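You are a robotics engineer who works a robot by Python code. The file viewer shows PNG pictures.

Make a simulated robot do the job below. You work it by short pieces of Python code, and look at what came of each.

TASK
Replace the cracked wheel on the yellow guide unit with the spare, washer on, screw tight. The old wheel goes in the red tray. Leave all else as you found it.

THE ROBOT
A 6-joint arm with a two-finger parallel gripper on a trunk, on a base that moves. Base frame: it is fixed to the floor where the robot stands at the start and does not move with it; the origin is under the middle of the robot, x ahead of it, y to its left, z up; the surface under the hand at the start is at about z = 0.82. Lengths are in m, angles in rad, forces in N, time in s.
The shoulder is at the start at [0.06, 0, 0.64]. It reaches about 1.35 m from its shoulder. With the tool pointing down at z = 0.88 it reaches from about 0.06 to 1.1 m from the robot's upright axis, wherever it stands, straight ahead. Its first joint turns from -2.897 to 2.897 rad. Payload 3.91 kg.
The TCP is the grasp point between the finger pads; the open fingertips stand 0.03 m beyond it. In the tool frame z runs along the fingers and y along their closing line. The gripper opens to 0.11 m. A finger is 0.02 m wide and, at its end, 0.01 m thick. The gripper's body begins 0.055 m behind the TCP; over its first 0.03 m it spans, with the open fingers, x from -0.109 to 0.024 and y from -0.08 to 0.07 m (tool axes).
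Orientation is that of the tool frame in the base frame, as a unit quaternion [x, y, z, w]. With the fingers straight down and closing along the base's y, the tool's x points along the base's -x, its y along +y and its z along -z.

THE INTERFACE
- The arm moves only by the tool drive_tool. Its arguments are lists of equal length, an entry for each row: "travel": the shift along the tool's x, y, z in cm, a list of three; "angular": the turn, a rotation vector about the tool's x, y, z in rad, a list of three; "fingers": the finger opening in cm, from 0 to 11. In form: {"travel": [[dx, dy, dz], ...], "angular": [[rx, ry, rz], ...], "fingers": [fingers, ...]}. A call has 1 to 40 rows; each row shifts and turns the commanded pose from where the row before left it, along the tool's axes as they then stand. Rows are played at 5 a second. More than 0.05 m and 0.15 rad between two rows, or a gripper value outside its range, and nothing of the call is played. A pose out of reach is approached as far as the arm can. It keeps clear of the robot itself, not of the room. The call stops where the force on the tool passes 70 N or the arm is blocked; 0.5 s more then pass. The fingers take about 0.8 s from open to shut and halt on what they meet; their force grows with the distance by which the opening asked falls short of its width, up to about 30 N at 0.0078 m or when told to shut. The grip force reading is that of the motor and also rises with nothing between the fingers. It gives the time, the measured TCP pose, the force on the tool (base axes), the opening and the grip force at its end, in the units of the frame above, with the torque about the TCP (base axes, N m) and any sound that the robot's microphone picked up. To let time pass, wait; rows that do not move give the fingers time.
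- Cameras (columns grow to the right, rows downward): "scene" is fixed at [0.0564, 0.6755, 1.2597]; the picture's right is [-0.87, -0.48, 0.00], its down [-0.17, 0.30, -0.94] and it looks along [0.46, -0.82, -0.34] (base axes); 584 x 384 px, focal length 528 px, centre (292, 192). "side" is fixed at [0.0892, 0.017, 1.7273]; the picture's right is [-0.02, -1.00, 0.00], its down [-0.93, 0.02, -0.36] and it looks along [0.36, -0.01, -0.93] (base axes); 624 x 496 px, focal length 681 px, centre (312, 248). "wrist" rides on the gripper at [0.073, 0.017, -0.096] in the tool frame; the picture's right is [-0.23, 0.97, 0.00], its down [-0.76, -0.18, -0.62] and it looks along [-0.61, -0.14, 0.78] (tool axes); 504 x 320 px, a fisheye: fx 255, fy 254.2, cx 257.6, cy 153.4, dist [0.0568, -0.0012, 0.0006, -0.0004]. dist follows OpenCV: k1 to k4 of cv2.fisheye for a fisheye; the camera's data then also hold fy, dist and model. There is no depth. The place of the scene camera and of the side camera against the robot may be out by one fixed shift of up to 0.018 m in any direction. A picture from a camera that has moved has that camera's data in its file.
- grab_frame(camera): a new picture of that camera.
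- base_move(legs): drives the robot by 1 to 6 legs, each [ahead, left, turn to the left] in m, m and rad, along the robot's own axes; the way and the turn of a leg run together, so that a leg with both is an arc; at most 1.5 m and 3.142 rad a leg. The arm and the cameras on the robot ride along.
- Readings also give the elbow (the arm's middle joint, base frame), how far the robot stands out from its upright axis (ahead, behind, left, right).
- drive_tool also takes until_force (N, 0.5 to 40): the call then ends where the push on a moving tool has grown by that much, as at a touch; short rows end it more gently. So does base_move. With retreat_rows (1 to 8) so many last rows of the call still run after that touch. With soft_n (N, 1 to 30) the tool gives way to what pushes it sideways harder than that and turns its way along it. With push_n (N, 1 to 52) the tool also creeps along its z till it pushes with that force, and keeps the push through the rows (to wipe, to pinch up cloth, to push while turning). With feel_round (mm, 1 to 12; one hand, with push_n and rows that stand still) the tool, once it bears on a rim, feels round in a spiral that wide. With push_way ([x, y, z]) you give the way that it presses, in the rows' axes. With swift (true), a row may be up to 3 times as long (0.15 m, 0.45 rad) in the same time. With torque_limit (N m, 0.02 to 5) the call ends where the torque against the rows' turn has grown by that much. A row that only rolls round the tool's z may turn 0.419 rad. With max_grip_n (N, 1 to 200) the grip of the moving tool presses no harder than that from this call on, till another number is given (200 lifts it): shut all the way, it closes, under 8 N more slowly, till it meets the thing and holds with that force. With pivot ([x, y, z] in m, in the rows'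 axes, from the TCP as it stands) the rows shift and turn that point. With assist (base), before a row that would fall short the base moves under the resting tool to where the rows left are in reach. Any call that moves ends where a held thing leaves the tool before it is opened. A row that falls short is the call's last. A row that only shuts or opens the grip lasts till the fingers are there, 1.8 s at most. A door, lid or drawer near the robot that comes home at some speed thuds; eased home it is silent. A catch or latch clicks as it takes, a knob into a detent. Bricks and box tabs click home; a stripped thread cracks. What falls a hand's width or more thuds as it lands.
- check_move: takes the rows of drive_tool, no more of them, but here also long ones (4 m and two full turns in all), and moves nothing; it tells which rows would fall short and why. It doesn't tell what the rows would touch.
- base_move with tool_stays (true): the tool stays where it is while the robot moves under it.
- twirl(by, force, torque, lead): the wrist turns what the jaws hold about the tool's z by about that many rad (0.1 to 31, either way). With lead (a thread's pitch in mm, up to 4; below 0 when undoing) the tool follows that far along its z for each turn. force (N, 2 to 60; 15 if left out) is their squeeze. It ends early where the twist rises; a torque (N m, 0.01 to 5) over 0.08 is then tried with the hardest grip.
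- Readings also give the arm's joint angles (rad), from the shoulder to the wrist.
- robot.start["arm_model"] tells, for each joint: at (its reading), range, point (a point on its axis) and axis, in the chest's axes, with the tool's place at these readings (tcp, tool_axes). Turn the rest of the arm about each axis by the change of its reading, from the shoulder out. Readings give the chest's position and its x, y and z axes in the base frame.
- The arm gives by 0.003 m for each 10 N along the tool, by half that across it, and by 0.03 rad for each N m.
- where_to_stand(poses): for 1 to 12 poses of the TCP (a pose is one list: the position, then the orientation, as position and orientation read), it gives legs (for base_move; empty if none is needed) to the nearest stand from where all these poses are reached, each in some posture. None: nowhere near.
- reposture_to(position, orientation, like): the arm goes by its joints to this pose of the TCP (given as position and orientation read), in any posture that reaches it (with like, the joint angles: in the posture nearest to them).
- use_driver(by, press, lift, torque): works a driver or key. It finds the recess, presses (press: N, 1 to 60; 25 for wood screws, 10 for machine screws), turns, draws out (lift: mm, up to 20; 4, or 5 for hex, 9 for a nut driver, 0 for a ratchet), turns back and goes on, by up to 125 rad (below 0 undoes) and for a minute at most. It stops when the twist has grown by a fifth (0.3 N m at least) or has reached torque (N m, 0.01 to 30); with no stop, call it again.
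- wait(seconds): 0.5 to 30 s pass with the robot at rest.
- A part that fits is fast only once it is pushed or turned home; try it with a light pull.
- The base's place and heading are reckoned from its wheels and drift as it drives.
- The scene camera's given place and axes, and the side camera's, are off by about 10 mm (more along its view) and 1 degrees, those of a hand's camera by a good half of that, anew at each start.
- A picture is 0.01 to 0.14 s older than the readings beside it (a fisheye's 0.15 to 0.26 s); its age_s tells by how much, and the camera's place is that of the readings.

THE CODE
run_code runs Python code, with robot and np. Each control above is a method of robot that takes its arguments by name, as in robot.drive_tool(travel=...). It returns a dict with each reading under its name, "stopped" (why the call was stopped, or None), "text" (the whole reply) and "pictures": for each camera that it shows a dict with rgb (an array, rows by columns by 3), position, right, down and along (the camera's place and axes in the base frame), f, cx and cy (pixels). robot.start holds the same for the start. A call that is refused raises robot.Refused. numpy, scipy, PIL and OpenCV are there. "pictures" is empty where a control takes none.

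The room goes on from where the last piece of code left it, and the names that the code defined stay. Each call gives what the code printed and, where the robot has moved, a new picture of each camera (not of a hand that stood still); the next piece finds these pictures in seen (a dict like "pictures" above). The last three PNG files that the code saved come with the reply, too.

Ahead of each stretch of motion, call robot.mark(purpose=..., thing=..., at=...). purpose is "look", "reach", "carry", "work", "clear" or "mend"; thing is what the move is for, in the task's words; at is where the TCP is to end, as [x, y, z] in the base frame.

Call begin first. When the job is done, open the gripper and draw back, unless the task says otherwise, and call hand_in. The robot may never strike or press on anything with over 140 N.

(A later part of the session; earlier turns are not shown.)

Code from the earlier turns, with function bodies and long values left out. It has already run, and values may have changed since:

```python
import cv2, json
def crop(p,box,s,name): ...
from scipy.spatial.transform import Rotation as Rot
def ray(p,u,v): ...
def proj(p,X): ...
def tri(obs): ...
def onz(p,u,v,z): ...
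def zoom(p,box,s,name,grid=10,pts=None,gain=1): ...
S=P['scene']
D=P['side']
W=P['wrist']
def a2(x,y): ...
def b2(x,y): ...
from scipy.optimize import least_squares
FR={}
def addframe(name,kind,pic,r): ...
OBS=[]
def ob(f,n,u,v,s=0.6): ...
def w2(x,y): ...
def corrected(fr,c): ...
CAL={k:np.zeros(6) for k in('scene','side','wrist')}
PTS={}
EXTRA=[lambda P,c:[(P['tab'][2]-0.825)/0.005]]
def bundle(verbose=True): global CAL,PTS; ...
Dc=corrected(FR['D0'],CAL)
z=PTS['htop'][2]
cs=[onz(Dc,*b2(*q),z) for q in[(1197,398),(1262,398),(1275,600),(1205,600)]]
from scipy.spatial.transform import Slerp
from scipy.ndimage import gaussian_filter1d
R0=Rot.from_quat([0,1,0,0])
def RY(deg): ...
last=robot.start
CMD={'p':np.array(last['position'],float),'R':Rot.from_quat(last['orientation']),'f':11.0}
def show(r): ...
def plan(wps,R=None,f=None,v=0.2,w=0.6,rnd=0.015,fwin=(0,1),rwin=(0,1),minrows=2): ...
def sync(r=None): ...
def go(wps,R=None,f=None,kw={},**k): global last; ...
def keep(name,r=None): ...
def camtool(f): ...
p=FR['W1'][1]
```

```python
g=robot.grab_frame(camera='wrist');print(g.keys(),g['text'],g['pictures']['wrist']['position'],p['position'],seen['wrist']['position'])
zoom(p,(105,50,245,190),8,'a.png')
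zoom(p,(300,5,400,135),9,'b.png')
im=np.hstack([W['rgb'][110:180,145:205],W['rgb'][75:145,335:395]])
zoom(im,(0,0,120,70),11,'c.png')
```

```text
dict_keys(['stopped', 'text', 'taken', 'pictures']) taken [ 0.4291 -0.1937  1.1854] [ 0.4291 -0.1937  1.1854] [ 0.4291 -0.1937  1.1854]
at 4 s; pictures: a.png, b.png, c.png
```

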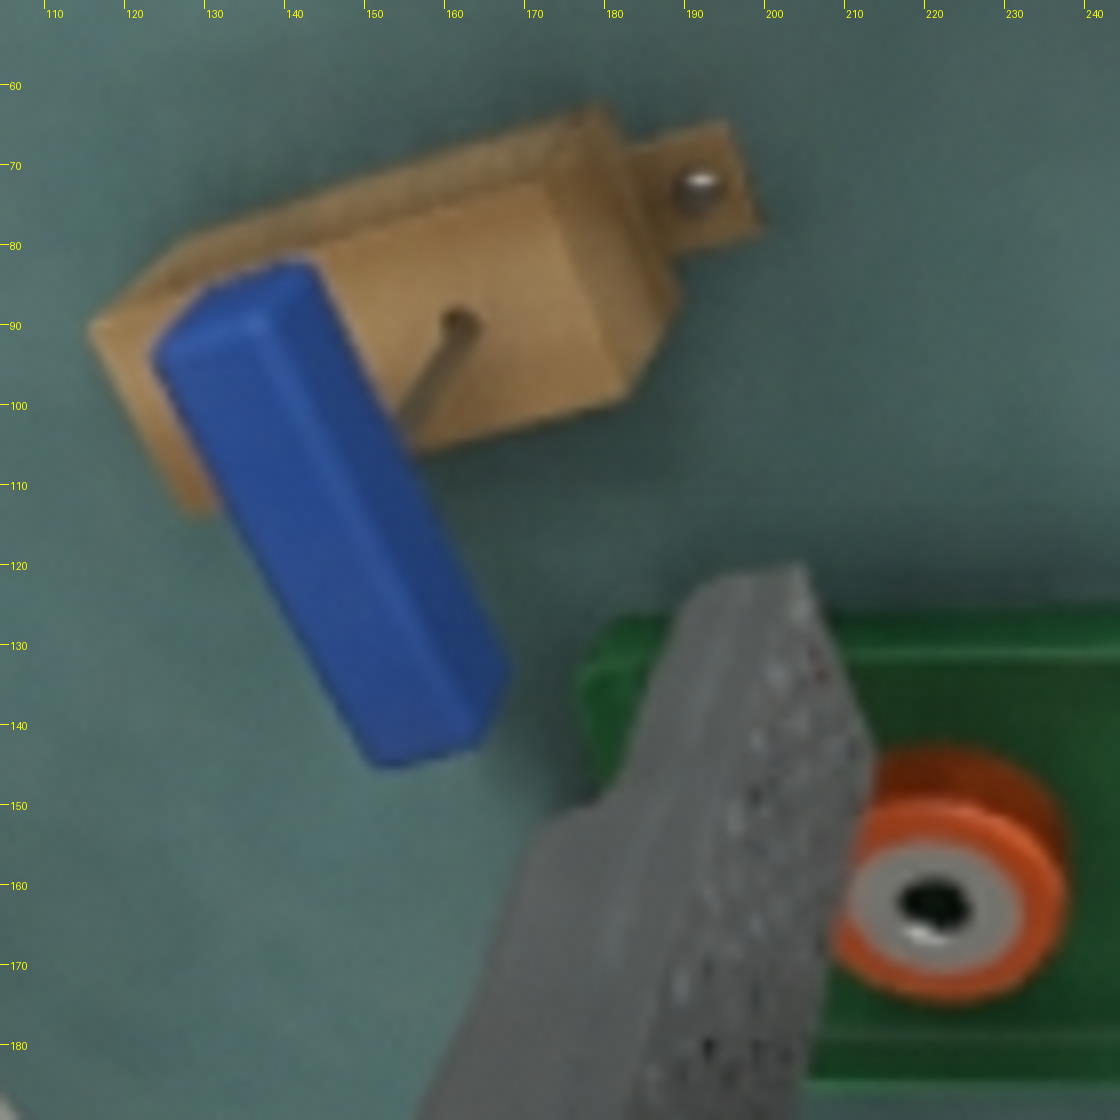

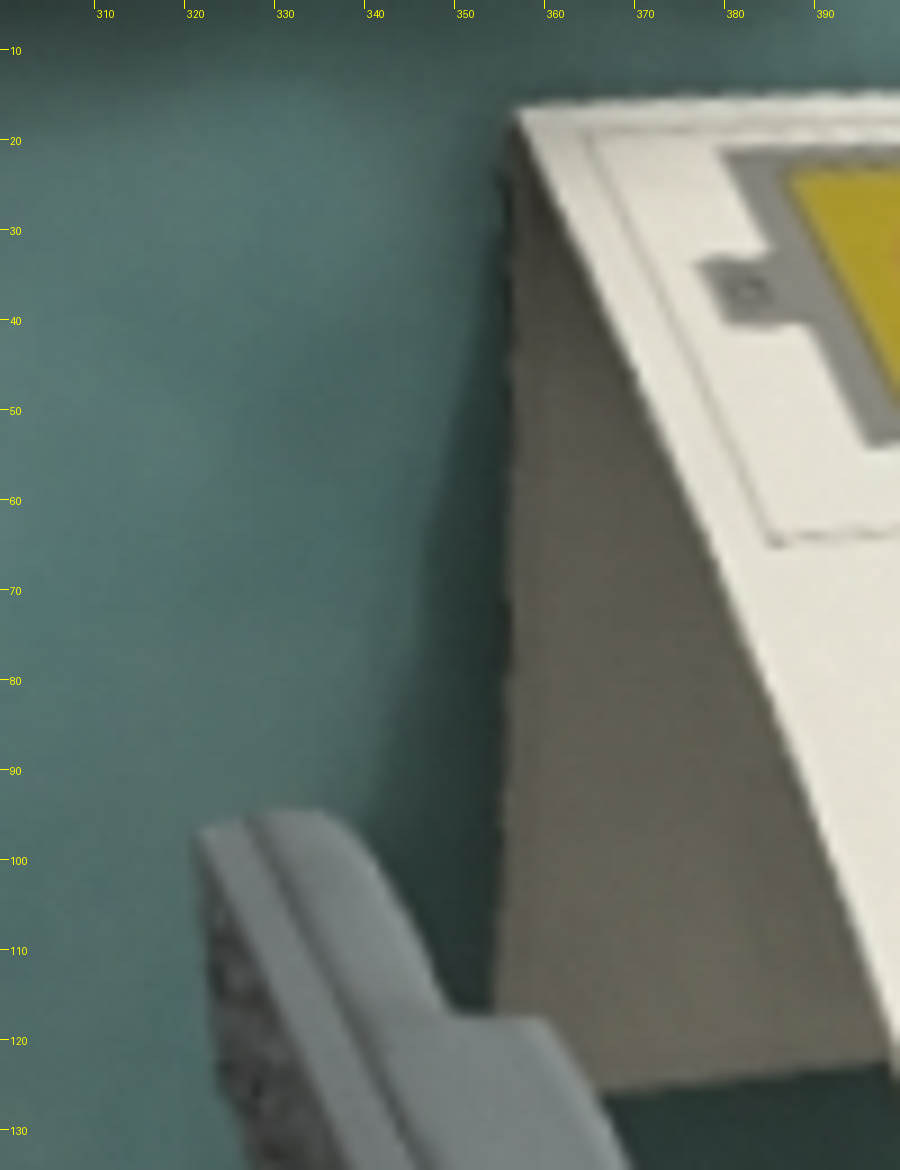

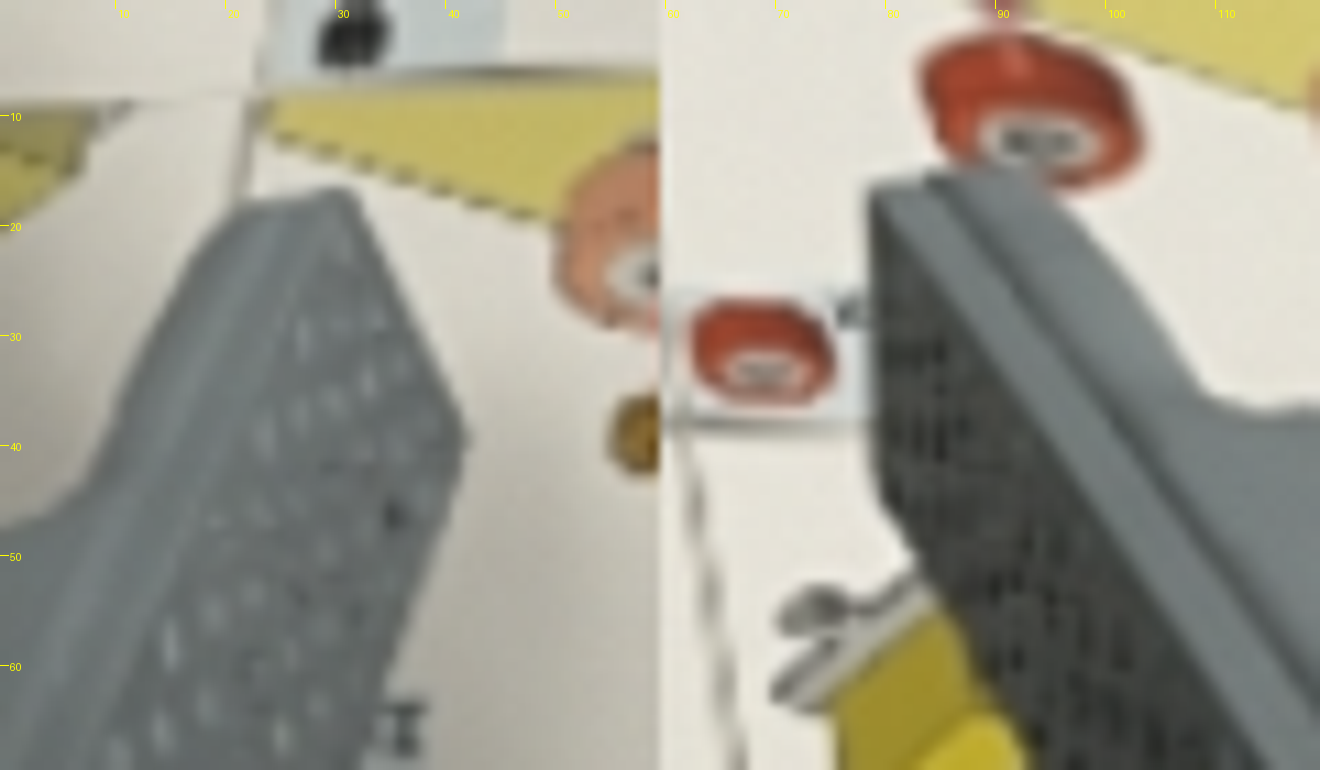

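```python
MT=np.array([0.073,0.017,-0.0956])
MR=Rot.from_matrix((camtool('W0')[1]+camtool('W1')[1])/2).as_matrix()
FOB=[(0.1102,1,-1,176.3,126.4),(0.1102,-1,-1,187.0,149.0),(0.1102,1,1,353.2,91.0),(0.1102,-1,1,354.0,119.5),
     (0.0705,1,-1,204.9,119.9),(0.0705,-1,-1,214.3,143.9),(0.0705,1,1,321.2,96.5),(0.0705,-1,1,323.9,125.0)]
def toolcam(c):
    q=dict(W);M=Rot.from_rotvec(c['wrist'][3:]).as_matrix()@MR
    q.update(position=MT+c['wrist'][:3],right=M[:,0],down=M[:,1],along=M[:,2]);return q
def tcp_from_cam(p):
    Rc=Rot.from_matrix(np.stack([p['right'],p['down'],p['along']],1)).as_matrix()@MR.T
    return p['position']-Rc@MT,Rot.from_matrix(Rc)
FD={};FG=np.array([0.01,0.03,0.0])
def cam(f,c=None,fd=None):
    c=c or CAL; fd=FD if fd is None else fd
    q=corrected(FR[f],c)
    if f in fd:
        d=fd[f];q['position']=q['position']+d[:3];dR=Rot.from_rotvec(d[3:]).as_matrix()
        for k in('right','down','along'): q[k]=dR@q[k]
    return q
def bundle(verbose=True,only=None):
    global CAL,PTS,FD,FG
    names=sorted({o[1] for o in OBS});wf=sorted({o[0] for o in OBS if o[0][0]=='W'})
    for n in names:
        if n not in PTS: PTS[n]=tri([(cam(f),u,v) for f,m,u,v,s in OBS if m==n])[0]
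    x0=np.concatenate([CAL['scene'],CAL['side'],CAL['wrist'],FG]+[PTS[n] for n in names]+[FD.get(f,np.zeros(6)) for f in wf])
    o2=21+3*len(names)
    by={}
    for i,o in enumerate(OBS): by.setdefault(o[0],[]).append(i)
    UV=np.array([o[2:4] for o in OBS]);SG=np.array([o[4] for o in OBS])
    def un(x): return {'scene':x[:6],'side':x[6:12],'wrist':x[12:18]},x[18:21],{n:x[21+3*i:24+3*i] for i,n in enumerate(names)},{f:x[o2+6*i:o2+6*i+6] for i,f in enumerate(wf)}
    def res(x):
        c,fg,Pp,fd=un(x);r=np.zeros((len(OBS),2))
        for f,ii in by.items(): r[ii]=(proj(cam(f,c,fd),[Pp[OBS[i][1]] for i in ii])-UV[ii])/SG[ii,None]
        r=list(r.ravel())
        F=np.array(FOB);X=np.stack([F[:,1]*fg[0],F[:,2]*(F[:,0]+fg[2])/2,np.full(len(F),fg[1])],1)
        r+=list(((proj(toolcam(c),X)-F[:,3:])/0.6).ravel())
        r+=list((fg-[0.01,0.03,0])/[0.002,0.001,0.0006])
        for k in('scene','side'): r+=list(c[k][:3]/0.012)+list(c[k][3:]/0.014)
        r+=list(c['wrist'][:3]/0.004)+list(c['wrist'][3:]/0.008)
        for f in wf: r+=list(fd[f][:3]/0.0004)+list(fd[f][3:]/0.001)
        for e in EXTRA: r+=list(e(Pp,c))
        return np.array(r)
    s=least_squares(res,x0,x_scale=0.01,loss='soft_l1',f_scale=2,max_nfev=15)
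    CAL,FG,Pp,FD=un(s.x);PTS.update(Pp)
    sd=np.sqrt(np.diag(np.linalg.pinv(s.jac.T@s.jac)))
    if verbose:
        for i,k in enumerate(CAL): print(k,CAL[k],sd[6*i:6*i+6])
        print('fg',FG)
        for i,n in enumerate(names):
            if only is None or n in only: print(n,PTS[n],sd[21+3*i:24+3*i])
        r=res(s.x)
        print('cost',s.cost,[(o[0],o[1],np.round(r[2*i:2*i+2]*o[4],1)) for i,o in enumerate(OBS) if np.hypot(*r[2*i:2*i+2])>1.5])
        print('finger res',np.round(r[2*len(OBS):2*len(OBS)+2*len(FOB)]*.6,1))
def zz(box,s): return lambda x,y:(box[0]+x/s-.5,box[1]+y/s-.5)
z=zz((105,50),8)
ob('W1','hole1',*z(460,326));ob('W1','tab',*z(698,190));ob('W1','spare',*z(935,906))
ob('W1','boardBR',*zz((300,5),9)(513,108))
# block corners
ob('W1','bk_fl',*z(628,400));ob('W0','bk_fl',*w2(135,568));ob('D0','bk_fl',*b2(1083,556));ob('S0','bk_fl',*zz((325,135),12)(168,598))
ob('W1','bk_nr',*z(88,325));ob('S0','bk_nr',*zz((325,135),12)(632,510))
ob('W1','bk_fr',*z(190,522));ob('S0','bk_fr',*zz((325,135),12)(440,468))
ob('W1','tabc1',*z(727,120));ob('W0','tabc1',*w2(216,413));ob('D0','tabc1',*b2(984,689))
ob('W1','tabc2',*z(765,233));ob('W0','tabc2',*w2(240,474));ob('D0','tabc2',*b2(984,629))
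bundle()
zoom(FR['W1'][1],(390,15,490,70),10,'a.png')
zoom(FR['W0'][1],(135,15,235,70),10,'b.png')
zoom(np.vstack([FR['D1'][1]['rgb'][135:190,240:340],FR['S1'][1]['rgb'][220:275,180:280]]),(0,0,100,110),10,'c.png')
```

```text
scene [ 0.0097  0.0012 -0.0109 -0.0067  0.0055  0.0141] [0.0056 0.0052 0.0069 0.0058 0.0074 0.0043]
side [ 0.0054 -0.0087 -0.0019  0.0005  0.0011 -0.008 ] [0.006  0.0066 0.0045 0.006  0.0071 0.0041]
wrist [ 0.0064 -0.0021 -0.007   0.0067  0.001  -0.0035] [0.001  0.0008 0.0014 0.0042 0.0062 0.0028]
fg [0.0097 0.0301 0.0002]
bk_fl [ 0.5345 -0.3582  0.8605] [0.002  0.0017 0.0032]
bk_fr [ 0.5214 -0.4577  0.8607] [0.0024 0.0033 0.0041]
bk_nr [ 0.4765 -0.4503  0.8615] [0.002 0.003 0.004]
boardBL [0.5961 0.3344 0.8177] [0.0027 0.0026 0.0042]
boardBR [ 0.5134 -0.0822  0.8204] [0.0019 0.0014 0.0023]
boardTR [ 0.6594 -0.1071  1.0832] [0.0043 0.0063 0.0038]
hole1 [ 0.5087 -0.3803  0.8607] [0.002  0.0018 0.0032]
hole2 [ 0.5013 -0.4347  0.8619] [0.0023 0.0023 0.0037]
htop [ 0.5097 -0.3728  0.9471] [0.0029 0.0029 0.0042]
redc [ 0.3751 -0.3255  0.8376] [0.0025 0.0028 0.0047]
redc2 [ 0.2492 -0.308   0.8351] [0.0024 0.003  0.005 ]
screw [ 0.4032 -0.1868  0.922 ] [0.0017 0.0018 0.0029]
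screwg [ 0.4227 -0.0471  0.9217] [0.0019 0.0019 0.0032]
spare [ 0.6776 -0.3647  0.8453] [0.0027 0.002  0.0033]
tab [ 0.514  -0.3426  0.82  ] [0.0021 0.0016 0.0031]
tabc1 [ 0.5039 -0.332   0.8154] [0.0022 0.0017 0.0036]
tabc2 [ 0.5276 -0.3353  0.8166] [0.0022 0.0018 0.0037]
yc1 [ 0.3541 -0.231   0.8692] [0.0024 0.0026 0.0043]
yc2 [ 0.4716 -0.0046  0.8688] [0.0026 0.0023 0.0038]
cost 11.864990802387458 []
finger res [-0.3 -0.3  0.3  0.6  0.4  0.3  0.2 -0.5 -0.1 -0.3  0.4  0.4 -0.4  0.3
 -0.4 -0.7]
at 4 s; pictures: a.png, b.png, c.png
```

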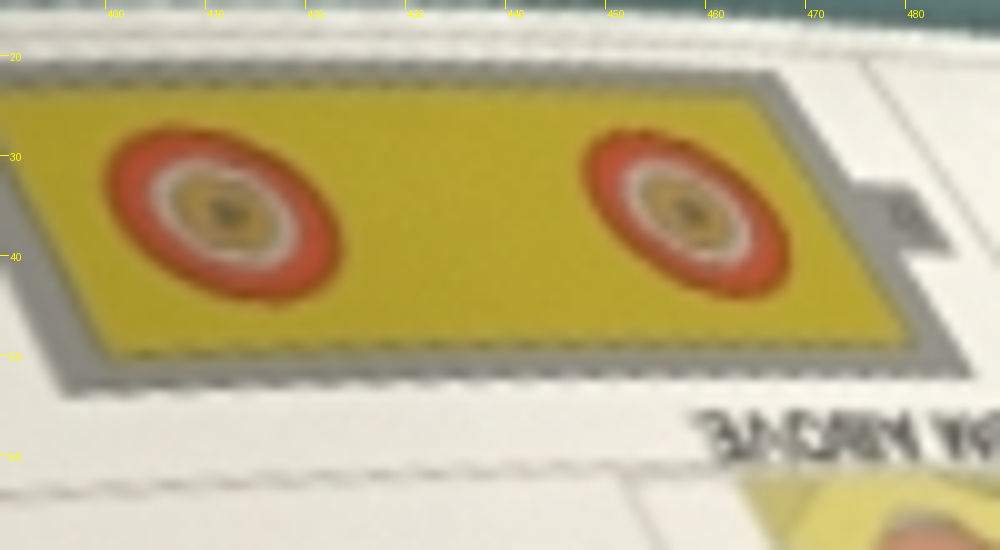

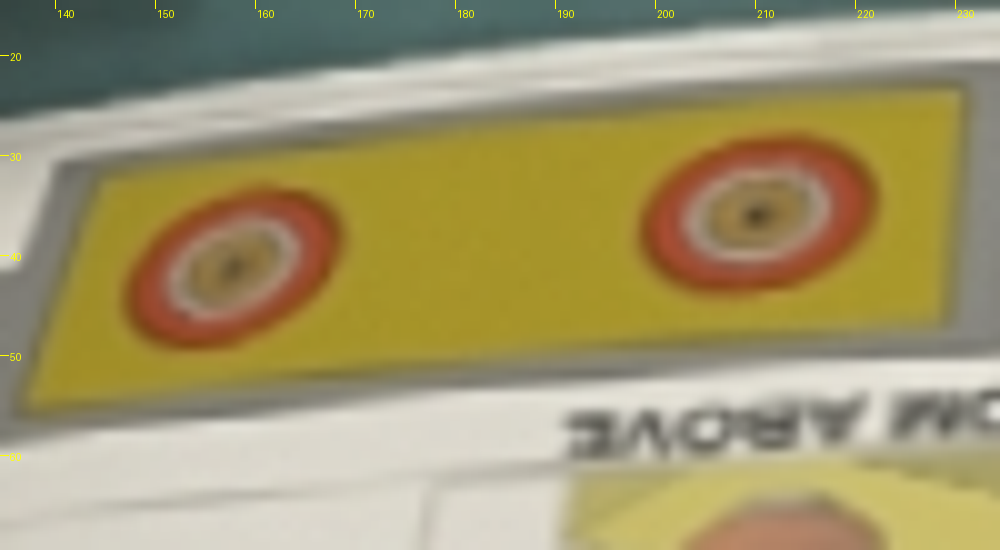

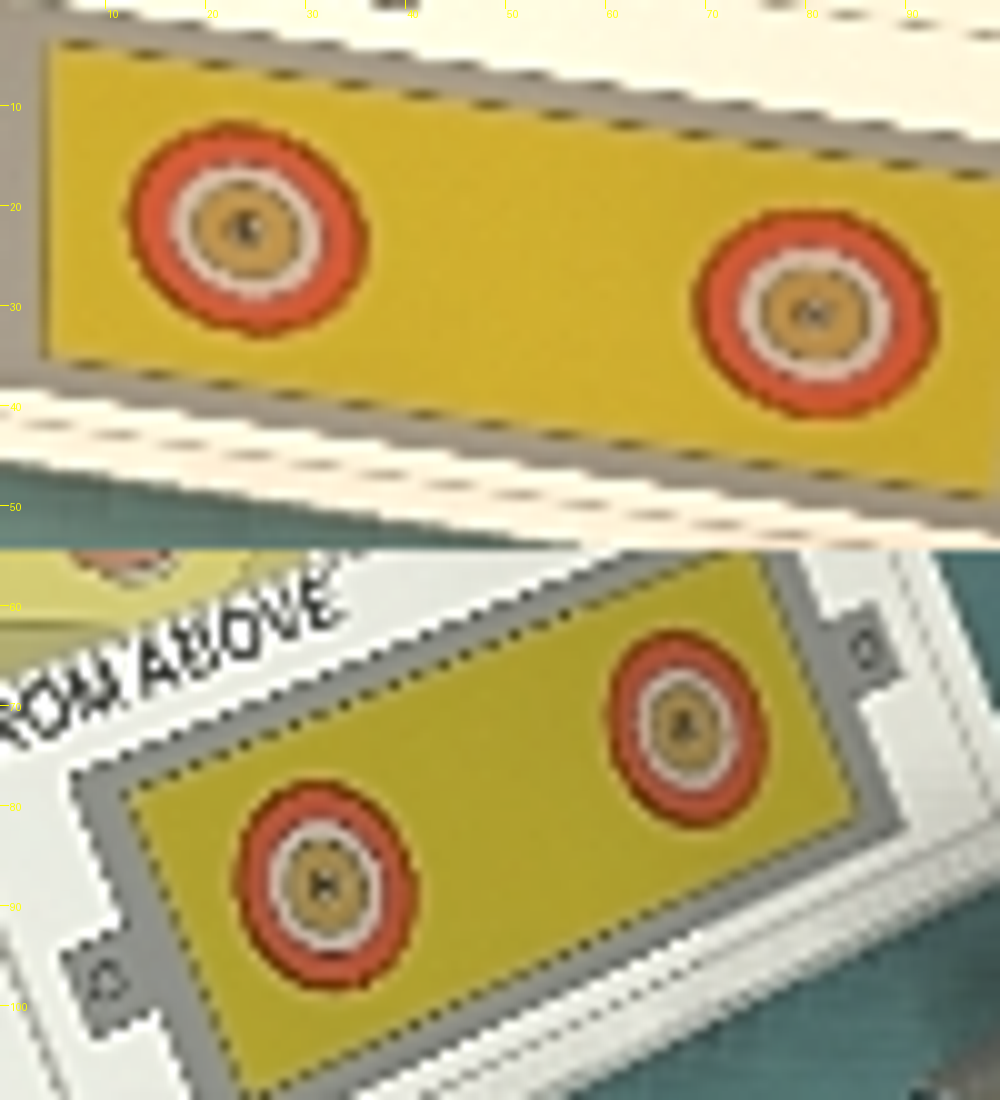

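```python
ob('W1','pr',*zz((390,15),10)(228,213),.3);ob('W1','pl',*zz((390,15),10)(689,213),.3)
ob('W0','pr',*zz((135,15),10)(234,268),.3);ob('W0','pl',*zz((135,15),10)(757,215),.3)
ob('D1','pr',*zz((240,135),10)(816,314),.3);ob('D1','pl',*zz((240,135),10)(247,230),.3)
ob('S1','pr',*zz((180,220),10)(687,728-550),.3);ob('S1','pl',*zz((180,220),10)(325,886-550),.3)
EXTRA[:]=[lambda P,c:[(P['screw'][2]-P['screwg'][2])/0.0005,(P['hole1'][2]-P['hole2'][2])/0.0005,(P['hole1'][2]-P['bk_fl'][2])/0.0005,(P['hole1'][2]-P['bk_nr'][2])/0.0005,(P['hole1'][2]-P['bk_fr'][2])/0.0005,(P['boardBL'][2]-P['boardBR'][2])/0.001]]
bundle(only=['hole1','htop','screw','spare','tabc1'])
go([(0.508,-0.36,1.05),(0.508,-0.378,1.015)],f=5.0,v=0.18)
keep('2')
print(camtool('W2'),tcp_from_cam(FR['W2'][1])[0])
zoom(FR['W2'][1],(130,20,350,200),6,'a.png')
zoom(FR['S2'][1],(320,90,400,200),10,'b.png')
```

```text
scene [ 0.0112 -0.003  -0.0095 -0.0041  0.0058  0.0138] [0.0048 0.0028 0.006  0.0043 0.0071 0.0036]
side [ 0.0058 -0.0086 -0.0039  0.0001  0.0008 -0.0092] [0.0057 0.0057 0.0039 0.0052 0.0069 0.0034]
wrist [ 0.0062 -0.0019 -0.0067  0.0072  0.0016 -0.0022] [0.001  0.0006 0.0014 0.0029 0.006  0.0022]
fg [0.0096 0.0302 0.0001]
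hole1 [ 0.5082 -0.3803  0.8606] [0.0018 0.0017 0.0026]
htop [ 0.5093 -0.3729  0.9466] [0.0027 0.0029 0.0039]
screw [ 0.4029 -0.1867  0.9224] [0.0015 0.0016 0.0022]
spare [ 0.677 -0.365  0.845] [0.0024 0.0019 0.0029]
tabc1 [ 0.5035 -0.3321  0.8154] [0.002  0.0017 0.0033]
cost 13.22176846542521 []
finger res [-0.4 -0.2  0.3  0.7  0.4  0.2  0.3 -0.6 -0.2 -0.2  0.4  0.4 -0.5  0.3
 -0.4 -0.7]
{'stopped': None, 'time_s': 6.1, 'position': [0.5041, -0.3794, 1.0156], 'orientation': [0.069, 0.998, 0.002, 0.0], 'force': [1.0, -0.2, 0.7], 'torque': [0.0, 0.0, 0.0], 'finger_gap': 0.0498, 'grip_force': 0.0} j7 -0.571
 rows 8 err mm [-3.9 -1.4  0.6] ang err [ 0.004  -0.0003  0.0016]
(array([ 0.072 ,  0.0181, -0.0943]), array([[-0.2264, -0.7606, -0.6083],
       [ 0.974 , -0.1745, -0.1443],
       [ 0.0037, -0.6252,  0.7805]])) [ 0.5056 -0.3787  1.0146]
at 6 s; pictures: scene, wrist, side, a.png, b.png
```

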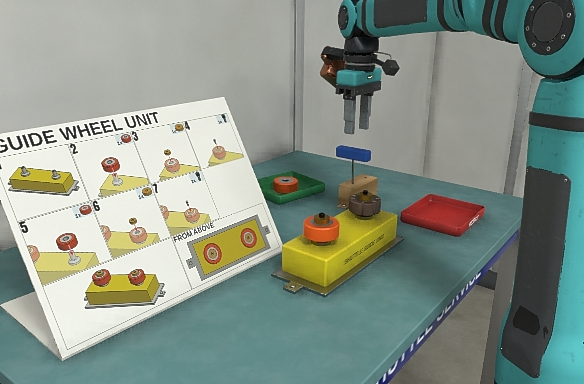

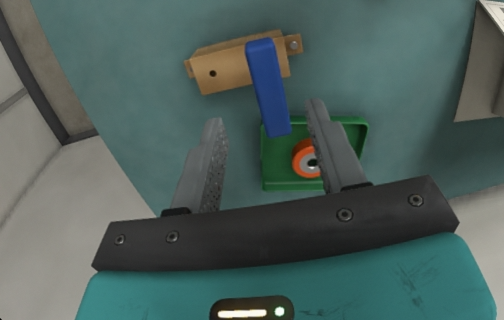

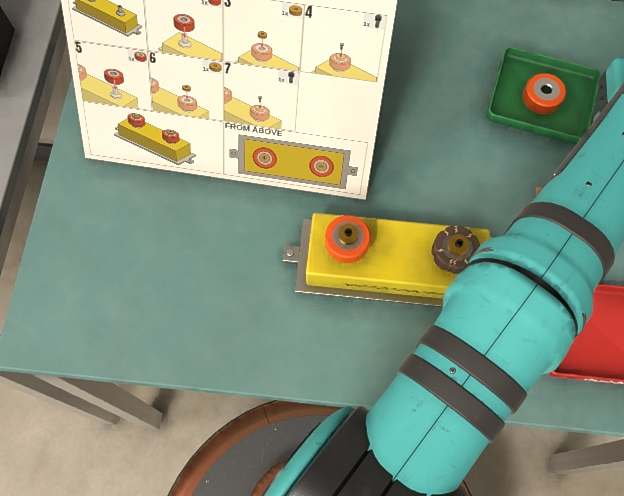

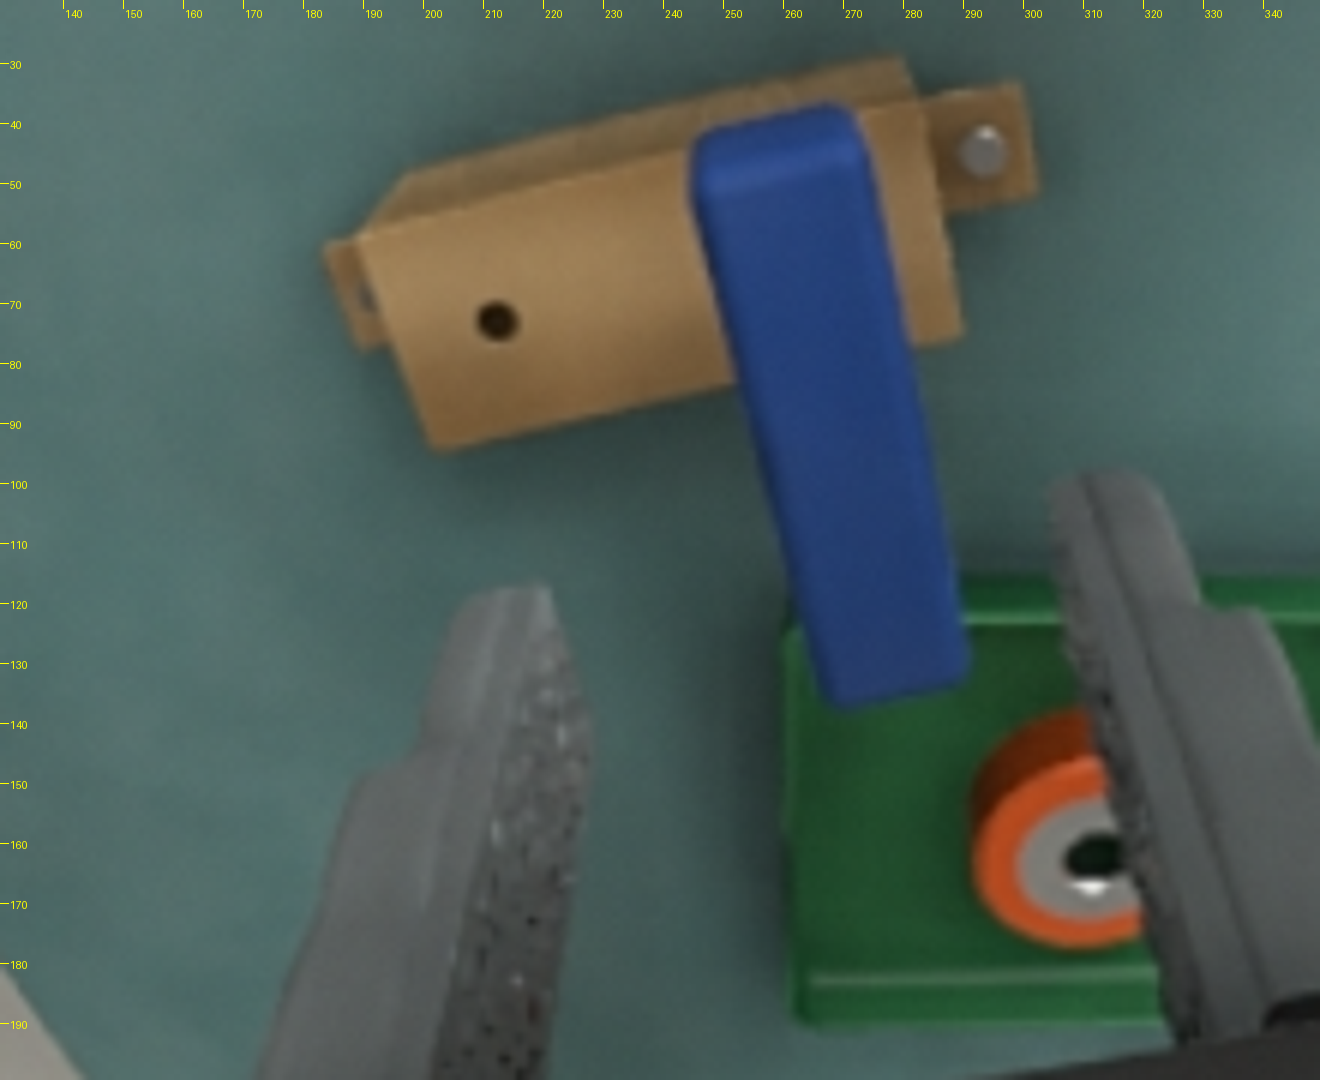

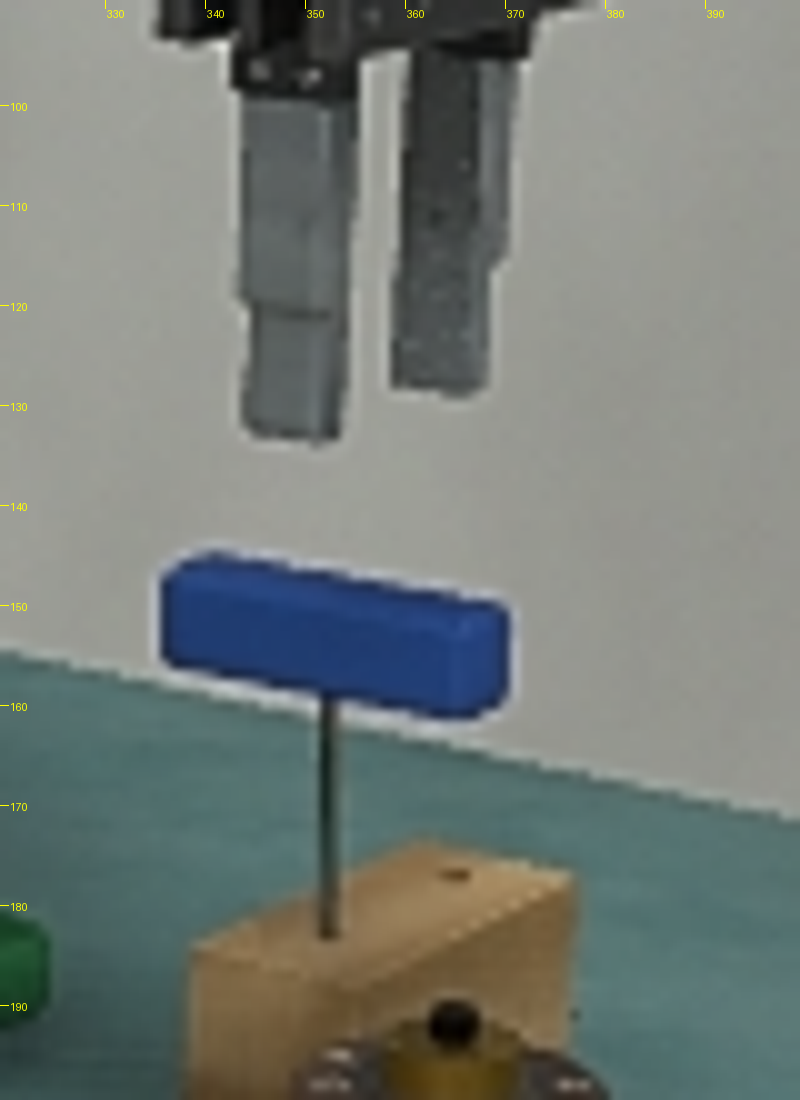

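```python
z=zz((130,20),6)
ob('W2','hole2',*z(497,321),.3);ob('W2','tab',*z(984,152));ob('W2','tabc1',*z(1022,79));ob('W2','tabc2',*z(1041,194))
ob('W2','bk_fl',*z(965,338));ob('W2','bk_nr',*z(355,236));ob('W2','bk_fr',*z(433,456));ob('W2','spare',*z(1099,860),1)
FOB+=[(0.05,1,-1,*z(547,580)),(0.05,-1,-1,*z(595,728)),(0.05,1,1,*z(1048,480))]
bundle(only=['hole1','hole2','htop','screw','spare','tabc1','bk_fl','bk_nr','bk_fr'])
from scipy.spatial import ConvexHull
def contour(score,box,thr,up=4,step=6):
    a=score[box[1]:box[3],box[0]:box[2]].astype(np.float32)
    a=cv2.resize(a,None,fx=up,fy=up,interpolation=cv2.INTER_CUBIC)
    cs,_=cv2.findContours((a>thr).astype(np.uint8),cv2.RETR_EXTERNAL,cv2.CHAIN_APPROX_NONE)
    c=max(cs,key=cv2.contourArea)[::step,0]
    return (c+.5)/up-.5+box[:2]
def sil_res(p,X,rays):
    c=X.mean(0)-p['position'];dist=np.linalg.norm(c);c/=dist
    e1=np.cross(c,[0.3,0.5,0.1]);e1/=np.linalg.norm(e1);e2=np.cross(c,e1)
    f=lambda V:np.stack([V@e1,V@e2],1)/(V@c)[:,None]
    H=ConvexHull(f(X-p['position'])).equations
    return (f(rays)@H[:,:2].T+H[:,2]).max(1)*p['f']
def rays(p,uv): return np.array([ray(p,u,v)[1] for u,v in uv])
def blue(p):
    a=p['rgb'].astype(float);return a[...,2]-a[...,1]
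i=np.arange(200)+.5;SPH=np.stack([np.cos(i*2.39996)*np.sqrt(1-(1-i/100)**2),np.sin(i*2.39996)*np.sqrt(1-(1-i/100)**2),1-i/100],1)
def hbox(x):
    V=np.sign(SPH)*(x[6:9]/2-x[9])+SPH*x[9]
    return Rot.from_rotvec(x[3:6]).apply(V)+x[:3]
HV=[]
for f,box in[('W1',(110,70,180,155)),('W2',(235,25,300,145)),('S0',(328,138,378,168)),('D0',(575,120,618,195))]:
    b=blue(FR[f][1]);c=contour(b,box,25);m=c.mean(0).astype(int);lev=b[m[1],m[0]]
    c=contour(b,box,(lev-10)/2);HV.append((f,c,rays(cam(f),c)))
fun=lambda x:np.concatenate([sil_res(cam(f),hbox(x),r) for f,c,r in HV])
s=least_squares(fun,np.r_[0.509,-0.374,0.936,-0.07,0,-0.14,0.075,0.02,0.024,0.003],x_scale=[.001]*3+[.02]*3+[.001]*4,loss='soft_l1',f_scale=.5)
HX=s.x;print(HX,np.std(s.fun),np.sqrt(np.diag(np.linalg.inv(s.jac.T@s.jac))))
print(Rot.from_rotvec(HX[3:6]).as_matrix())
print('lean from hole',(HX[:3]-PTS['hole1'])/np.linalg.norm(HX[:3]-PTS['hole1']))
print('hole2 dia',np.linalg.norm(onz(cam('W2'),*z(475,321),PTS['hole2'][2])-onz(cam('W2'),*z(520,321),PTS['hole2'][2])))
```

```text
scene [ 0.0116 -0.004  -0.007  -0.0022  0.0079  0.0141] [0.0047 0.0026 0.0058 0.0039 0.0069 0.0034]
side [ 0.0068 -0.0089 -0.0037  0.0014  0.0021 -0.0095] [0.0055 0.0055 0.0037 0.005  0.0066 0.0032]
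wrist [ 0.006  -0.0022 -0.0073  0.0053  0.0039 -0.0028] [0.0009 0.0005 0.0014 0.0026 0.0054 0.002 ]
fg [0.0096 0.0303 0.0004]
bk_fl [ 0.5333 -0.3574  0.8605] [0.0013 0.0008 0.0021]
bk_fr [ 0.5202 -0.4566  0.8605] [0.0013 0.0011 0.0022]
bk_nr [ 0.476  -0.4499  0.8606] [0.0012 0.0011 0.0022]
hole1 [ 0.5077 -0.3794  0.8605] [0.0013 0.001  0.0021]
hole2 [ 0.5005 -0.4336  0.8606] [0.0012 0.0009 0.0022]
htop [ 0.5088 -0.3721  0.9465] [0.0025 0.0026 0.0037]
screw [ 0.4024 -0.1859  0.923 ] [0.0013 0.0015 0.0021]
spare [ 0.6765 -0.3645  0.8441] [0.0018 0.0013 0.0024]
tabc1 [ 0.5028 -0.3311  0.8155] [0.0014 0.0009 0.0023]
cost 16.858812131592604 []
finger res [-0.4 -0.2  0.2  0.5  0.4  0.2  0.3 -0.8 -0.2 -0.2  0.3  0.3 -0.3  0.2
 -0.3 -1.  -0.2  0.1  0.9  0.5 -0.5  0.3]
[ 0.5093 -0.3754  0.9331 -0.0576  0.0225 -0.1384  0.0783  0.0211  0.0233
  0.0039] 0.31317189099699727 [0.0003 0.0002 0.0003 0.0192 0.012  0.0037 0.0007 0.0002 0.0009 0.0007]
[[ 0.9902  0.1373  0.0264]
 [-0.1385  0.9888  0.0558]
 [-0.0184 -0.0589  0.9981]]
lean from hole [0.0223 0.0561 0.9982]
hole2 dia 0.008078307000235095
at 6 s; pictures: none, as the robot has not moved
```

```python
AM=robot.start['arm_model']
def fk(q):
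    p=np.array(AM['tcp']);R=np.array(AM['tool_axes']).T
    for i in range(6,-1,-1):
        ax=np.array(AM['axis'][i])
        if not ax.any(): continue
        Q=Rot.from_rotvec(ax/np.linalg.norm(ax)*(q[i]-AM['at'][i])).as_matrix();o=np.array(AM['point'][i])
        p=o+Q@(p-o);R=Q@R
    return p,R
LOG=[]
def here(pr=True):
    p=robot.grab_frame(camera='wrist')['pictures']['wrist']
    t,R=tcp_from_cam(p)
    if pr:
        print(' cam-tcp',t,'read-cam',(np.array(last['position'])-t)*1000,'cmd-cam',(CMD['p']-t)*1000,'fk-cam',(fk(last['joint angles'])[0]+[0.062,0,0.639]-t)*1000,'rot cam/cmd',(R*CMD['R'].inv()).as_rotvec())
    return t,R
def csync():
    CMD['p'],CMD['R']=here(False)
here();csync()
Rk=Rot.from_rotvec(np.array([0.139,0.990,0])*0.011)*RY(-7.95)
print(Rk.apply([0,0,1]))
go([(0.5085,-0.3793,0.917)],R=Rk,f=4.2,v=0.12)
here();keep('3')
zoom(FR['W3'][1],(130,20,400,260),4,'a.png',pts=proj(cam('W3'),hbox(HX)))
zoom(FR['S3'][1],(320,120,400,200),10,'b.png')
```

```text
cam-tcp [ 0.5056 -0.3787  1.0146] read-cam [-1.5111 -0.731   0.9788] cmd-cam [2.3889 0.669  0.3788] fk-cam [-3.963  -0.2458  3.7918] rot cam/cmd [-0.0003 -0.003   0.0037]
[-0.0109  0.0015 -0.9999]
{'stopped': None, 'time_s': 8.0, 'position': [0.5079, -0.3776, 0.9187], 'orientation': [0.073, 0.997, 0.0, -0.008], 'force': [0.9, 0.4, -0.3], 'torque': [0.01, 0.01, -0.01], 'finger_gap': 0.0437, 'grip_force': 0.1} j7 -0.552
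 rows 7 err mm [-0.6  1.7  1.7] ang err [-0.0005  0.0051 -0.0074]
 cam-tcp [ 0.508  -0.3765  0.9174] read-cam [-0.1055 -1.1428  1.3046] cmd-cam [ 0.4945 -2.8428 -0.3954] fk-cam [-2.7466 -1.0082  2.4669] rot cam/cmd [ 0.0002  0.0015 -0.0056]
at 8 s; pictures: scene, wrist, side, a.png, b.png
```

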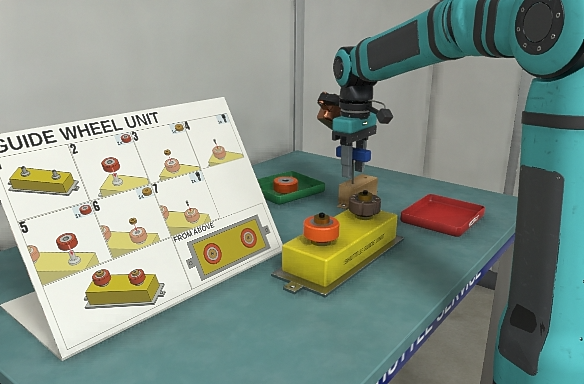

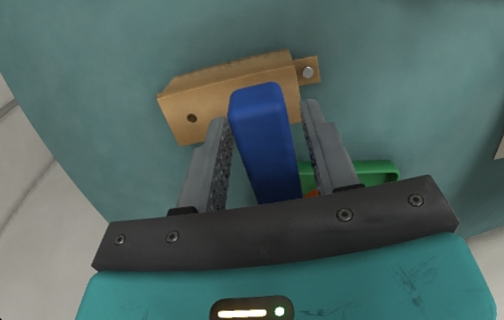

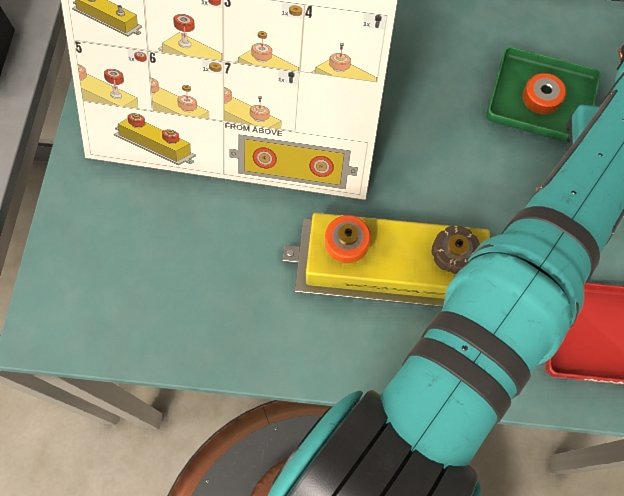

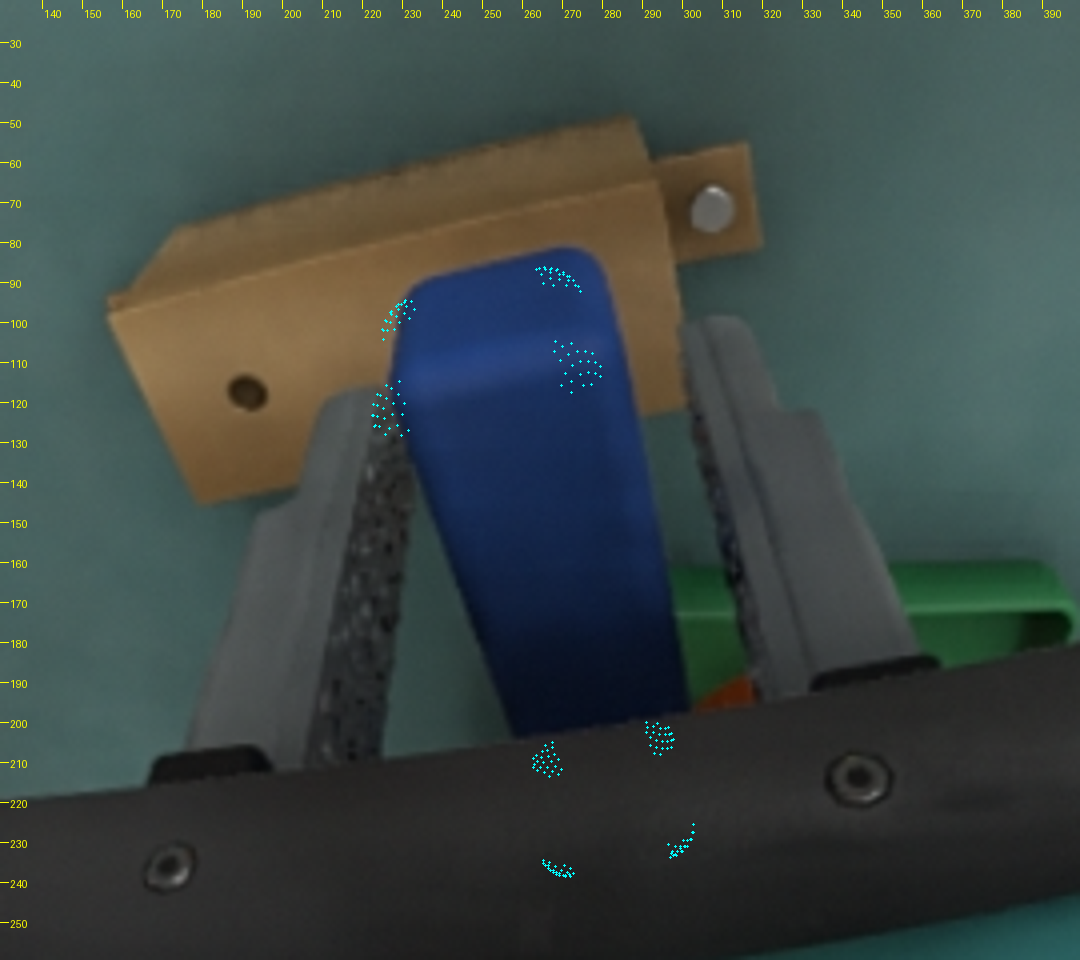

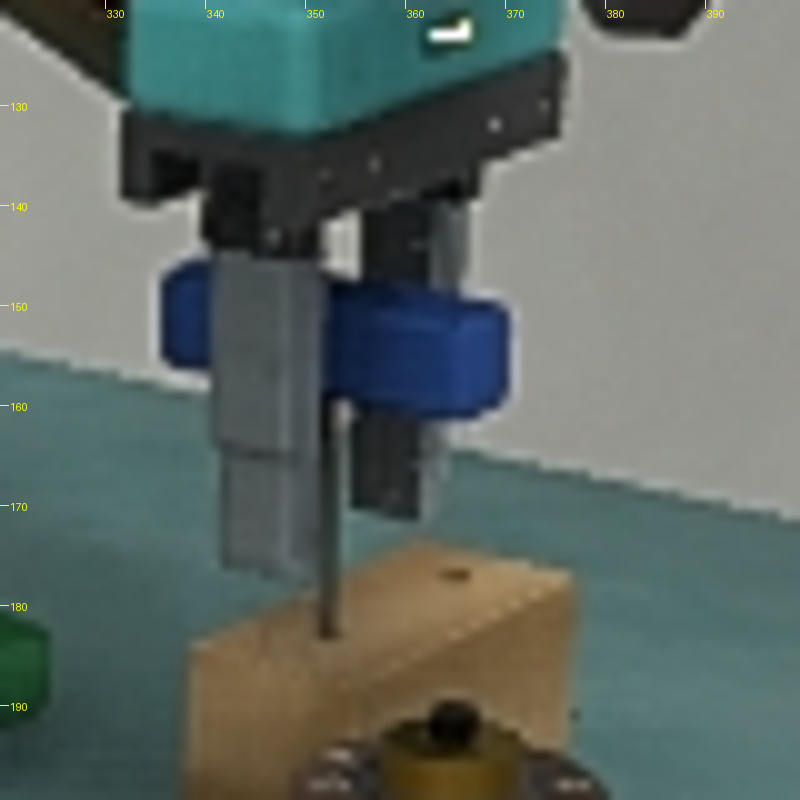

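```python
RAW={}
def raw(r,p):
    t,R=tcp_from_cam(p);d=dict(rp=np.array(r['position']),rR=Rot.from_quat(r['orientation']),cp=t,cR=R)
    if r.get('joint angles') is not None:
        a,b=fk(r['joint angles']);d.update(fp=a+[0.062,0,0.639],fR=Rot.from_matrix(b))
    return d
RAW['W0']=raw(robot.start,FR['W0'][1])
RAW['W1']=raw({'position':FR['W1'][3],'orientation':Rot.from_matrix(FR['W1'][2]).as_quat(),'joint angles':[0.464,-0.175,0.0,1.71,-0.002,1.604,-0.328]},FR['W1'][1])
RAW['W2']=raw({'position':FR['W2'][3],'orientation':Rot.from_matrix(FR['W2'][2]).as_quat()},FR['W2'][1]);RAW['W2']['fp']=RAW['W2']['cp']+np.array([-3.963,-0.2458,3.7918])/1000
RAW['W3']=raw(last,FR['W3'][1])
for k,d in RAW.items():
    print(k,(d['rp']-d['fp'])*1000,(d['cp']-d['fp'])*1000,*([(d['rR']*d['fR'].inv()).as_rotvec(),(d['cR']*d['fR'].inv()).as_rotvec()] if 'fR' in d else []))
def offs():
    return np.mean([(d['rp']+d['cp'])/2-d['fp'] for d in RAW.values()],0),Rot.from_rotvec(np.mean([((d['rR']*d['fR'].inv()).as_rotvec()+(d['cR']*d['fR'].inv()).as_rotvec())/2 for d in RAW.values() if 'fR' in d],0))
OFF=offs();print(OFF[0],OFF[1].as_rotvec())
def fuse(d):
    p=(d['rp']+d['cp']+3*(d['fp']+OFF[0]))/5
    Rs=[d['rR'],d['cR']]+([OFF[1]*d['fR']]*3 if 'fR' in d else [])
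    return p,Rot.concatenate(Rs).mean()
def setw(name,pic):
    p,R=fuse(RAW[name]);M=R.as_matrix();q=dict(pic);C=M@MR
    q.update(position=p+M@MT,right=C[:,0],down=C[:,1],along=C[:,2]);FR[name]=('wrist',q,M,p)
for k in RAW: setw(k,FR[k][1])
def here(pr=True):
    d=raw(last,robot.grab_frame(camera='wrist')['pictures']['wrist']);p,R=fuse(d)
    if pr: print(' fused',p,'minus cmd',(p-CMD['p'])*1000,(R*CMD['R'].inv()).as_rotvec(),'toolz',R.apply([0,0,1]),'yaw',np.degrees(np.arctan2(*(-R.apply([1,0,0]))[[1,0]])))
    return p,R
def grab(k,n=4):
    gs=[robot.grab_frame(camera=k)['pictures'][k] for _ in range(n)]
    q=dict(gs[-1]);q['rgb']=np.round(np.mean([g['rgb'] for g in gs],0)).astype(np.uint8);return q
def keep(name):
    for k,c in(('scene','S'),('side','D')): addframe(c+name,k,grab(k),last)
    g=grab('wrist');RAW['W'+name]=raw(last,g);setw('W'+name,g)
z=zz((130,20),4)
ob('W3','hole2',*z(248,393),.4);ob('W3','tab',*z(712,209));ob('W3','tabc1',*z(749,141));ob('W3','tabc2',*z(765,246));ob('W3','bk_nr',*z(107,316));ob('W3','bk_fr',*z(199,506))
ob('W3','bk_nl',*z(657,180));ob('W2','bk_nl',*zz((130,20),6)(921,99));ob('W1','bk_nl',*zz((105,50),8)(541,182),1);ob('S0','bk_nl',*zz((325,135),12)(365,648),1)
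FOB+=[(0.0432,1,1,*z(678,322))]
bundle(only=['hole1','hole2','htop','screw','spare','tabc1','bk_fl','bk_nr','bk_fr','bk_nl']);print(FD)
b=blue(FR['W3'][1]);c=contour(b,(215,70,300,160),22,step=10);c=c[c[:,1]<155]
HV=HV[:4]+[('W3',c,None)]
HV=[(f,c,rays(cam(f),c)) for f,c,r in HV]
s=least_squares(fun,HX,x_scale=[.001]*3+[.02]*3+[.001]*4,loss='soft_l1',f_scale=.5)
HX=s.x;print(HX,np.std(s.fun),np.sqrt(np.diag(np.linalg.inv(s.jac.T@s.jac))))
p,R=here();print('handle in tool',R.inv().apply(HX[:3]-p),'hole',R.inv().apply(PTS['hole1']-p),'axis',R.inv().apply(Rot.from_rotvec(HX[3:6]).apply([0,0,-1])))
print([FR[k][1]['position'] for k in('S0','S1','S2','S3')])
```

```text
W0 [ 4.2594  0.7656 -2.6821] [ 4.2294  2.0894 -4.0149] [-0.0011  0.005   0.0001] [-0.0014  0.0042 -0.0005]
W1 [ 3.4696  0.1825 -3.3555] [ 3.6168 -1.3681 -3.4787] [0.0006 0.0041 0.0001] [0.001  0.0049 0.0007]
W2 [ 2.4519 -0.4852 -2.813 ] [ 3.963   0.2458 -3.7918]
W3 [ 2.641  -0.1347 -1.1624] [ 2.7466  1.0082 -2.4669] [-0.0001  0.0069 -0.    ] [0.0005 0.0034 0.0018]
[ 0.0034  0.0003 -0.003 ] [-0.0001  0.0048  0.0004]
scene [ 0.0126 -0.008  -0.0028  0.0026  0.0085  0.0142] [0.0047 0.0026 0.0054 0.0035 0.0065 0.0034]
side [ 0.0077 -0.0103 -0.0049  0.0039  0.0023 -0.0101] [0.0054 0.0055 0.0036 0.0049 0.0063 0.0032]
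wrist [ 0.006  -0.0028 -0.0077  0.0018  0.0054 -0.0031] [0.0008 0.0004 0.0014 0.0022 0.0039 0.0019]
fg [0.0096 0.0303 0.0007]
bk_fl [ 0.5327 -0.3559  0.8605] [0.001  0.0007 0.0019]
bk_fr [ 0.5191 -0.4549  0.8603] [0.001 0.001 0.002]
bk_nl [ 0.4892 -0.35    0.8597] [0.001  0.0006 0.0025]
bk_nr [ 0.4754 -0.4485  0.8605] [0.0008 0.0009 0.002 ]
hole1 [ 0.5071 -0.378   0.8605] [0.0011 0.001  0.0019]
hole2 [ 0.4998 -0.4321  0.8605] [0.0009 0.0008 0.002 ]
htop [ 0.508  -0.3705  0.9466] [0.0024 0.0026 0.0037]
screw [ 0.4018 -0.1846  0.9246] [0.0012 0.0014 0.002 ]
spare [ 0.6754 -0.3628  0.8444] [0.0016 0.0012 0.0023]
tabc1 [ 0.5019 -0.3291  0.8167] [0.001  0.0007 0.0021]
cost 24.331095821758893 []
finger res [-0.3 -0.1  0.2  0.6  0.5 -0.   0.3 -1.  -0.2 -0.2  0.3  0.3 -0.2 -0.
 -0.1 -1.2 -0.2  0.1  0.9  0.5 -0.3  0.1 -0.9  0.6]
{'W0': array([-0.0001,  0.0001,  0.    ,  0.0002,  0.0002,  0.    ]), 'W1': array([-0.0001, -0.0001, -0.0002, -0.0001,  0.0003, -0.0005]), 'W2': array([ 0.0002,  0.0005,  0.    ,  0.0008, -0.0004,  0.0003]), 'W3': array([-0.0001, -0.0006,  0.0002, -0.0007, -0.    , -0.0002])}
[ 0.5089 -0.3743  0.9328 -0.0336  0.013  -0.1378  0.0789  0.0212  0.0231
  0.0041] 0.26620676264355797 [0.0002 0.0001 0.0003 0.0103 0.0103 0.0028 0.0005 0.0002 0.0005 0.0004]
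 fused [ 0.5084 -0.3771  0.9174] minus cmd [-0.1102  2.1821  0.3541] [-0.0003  0.003  -0.0068] toolz [-0.0139  0.0013 -0.9999] yaw -8.342064233358196
handle in tool [ 0.0002  0.0028 -0.0155] hole [ 0.0004 -0.001   0.0569] axis [-0.0036 -0.0337  0.9994]
[array([0.0564, 0.6755, 1.2597]), array([0.0564, 0.6755, 1.2597]), array([0.0564, 0.6755, 1.2597]), array([0.0564, 0.6755, 1.2597])]
at 8 s; pictures: none, as the robot has not moved
```

```python
def grip(f,n=1,**kw):
    global last
    last=robot.drive_tool(travel=[[0,0,0]]*n,angular=[[0,0,0]]*n,fingers=[f]*n,**kw);CMD['f']=f;show(last);return last
csync()
grip(0,max_grip_n=200)
KEYPOSE=here();keep('4')
if 0.015<last['finger_gap']<0.024:
    csync()
    robot.mark(purpose='carry',thing='hex key',at=[0.402,-0.185,1.03])
    p0=CMD['p'].copy()
    go([p0+[0,0,0.075],(0.49,-0.345,1.06),(0.41,-0.20,1.065),(0.402,-0.185,1.05)],v=0.16,rnd=0.012)
    here();keep('5')
    zoom(FR['W5'][1],(190,20,330,140),8,'a.png')
    zoom(FR['S5'][1],(330,100,400,220),9,'b.png')
```

```text
{'stopped': None, 'time_s': 8.9, 'position': [0.508, -0.378, 0.9191], 'orientation': [0.073, 0.997, 0.003, -0.009], 'force': [-0.4, 0.0, 0.8], 'torque': [-0.01, 0.05, -0.03], 'finger_gap': 0.0212, 'grip_force': 29.7} j7 -0.552
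 fused [ 0.5083 -0.3774  0.9185] minus cmd [-0.0413 -0.3291  1.1719] [0.0035 0.0029 0.0005] toolz [-0.0169  0.0048 -0.9998] yaw -8.313244462448539
{'stopped': None, 'time_s': 12.6, 'position': [0.4021, -0.1849, 1.0459], 'orientation': [0.073, 0.997, 0.002, -0.008], 'force': [0.5, -0.2, -1.3], 'torque': [0.01, 0.0, 0.03], 'finger_gap': 0.0212, 'grip_force': 30.1} j7 -0.353
 rows 16 err mm [ 0.1  0.1 -4.1] ang err [ 0.0003 -0.0012 -0.0011]
 fused [ 0.4024 -0.185   1.0468] minus cmd [ 0.3616 -0.0425 -3.1576] [-0.0002 -0.0011  0.0011] toolz [-0.0158  0.0046 -0.9999] yaw -8.251731226215696
at 13 s; pictures: scene, wrist, side, a.png, b.png
```

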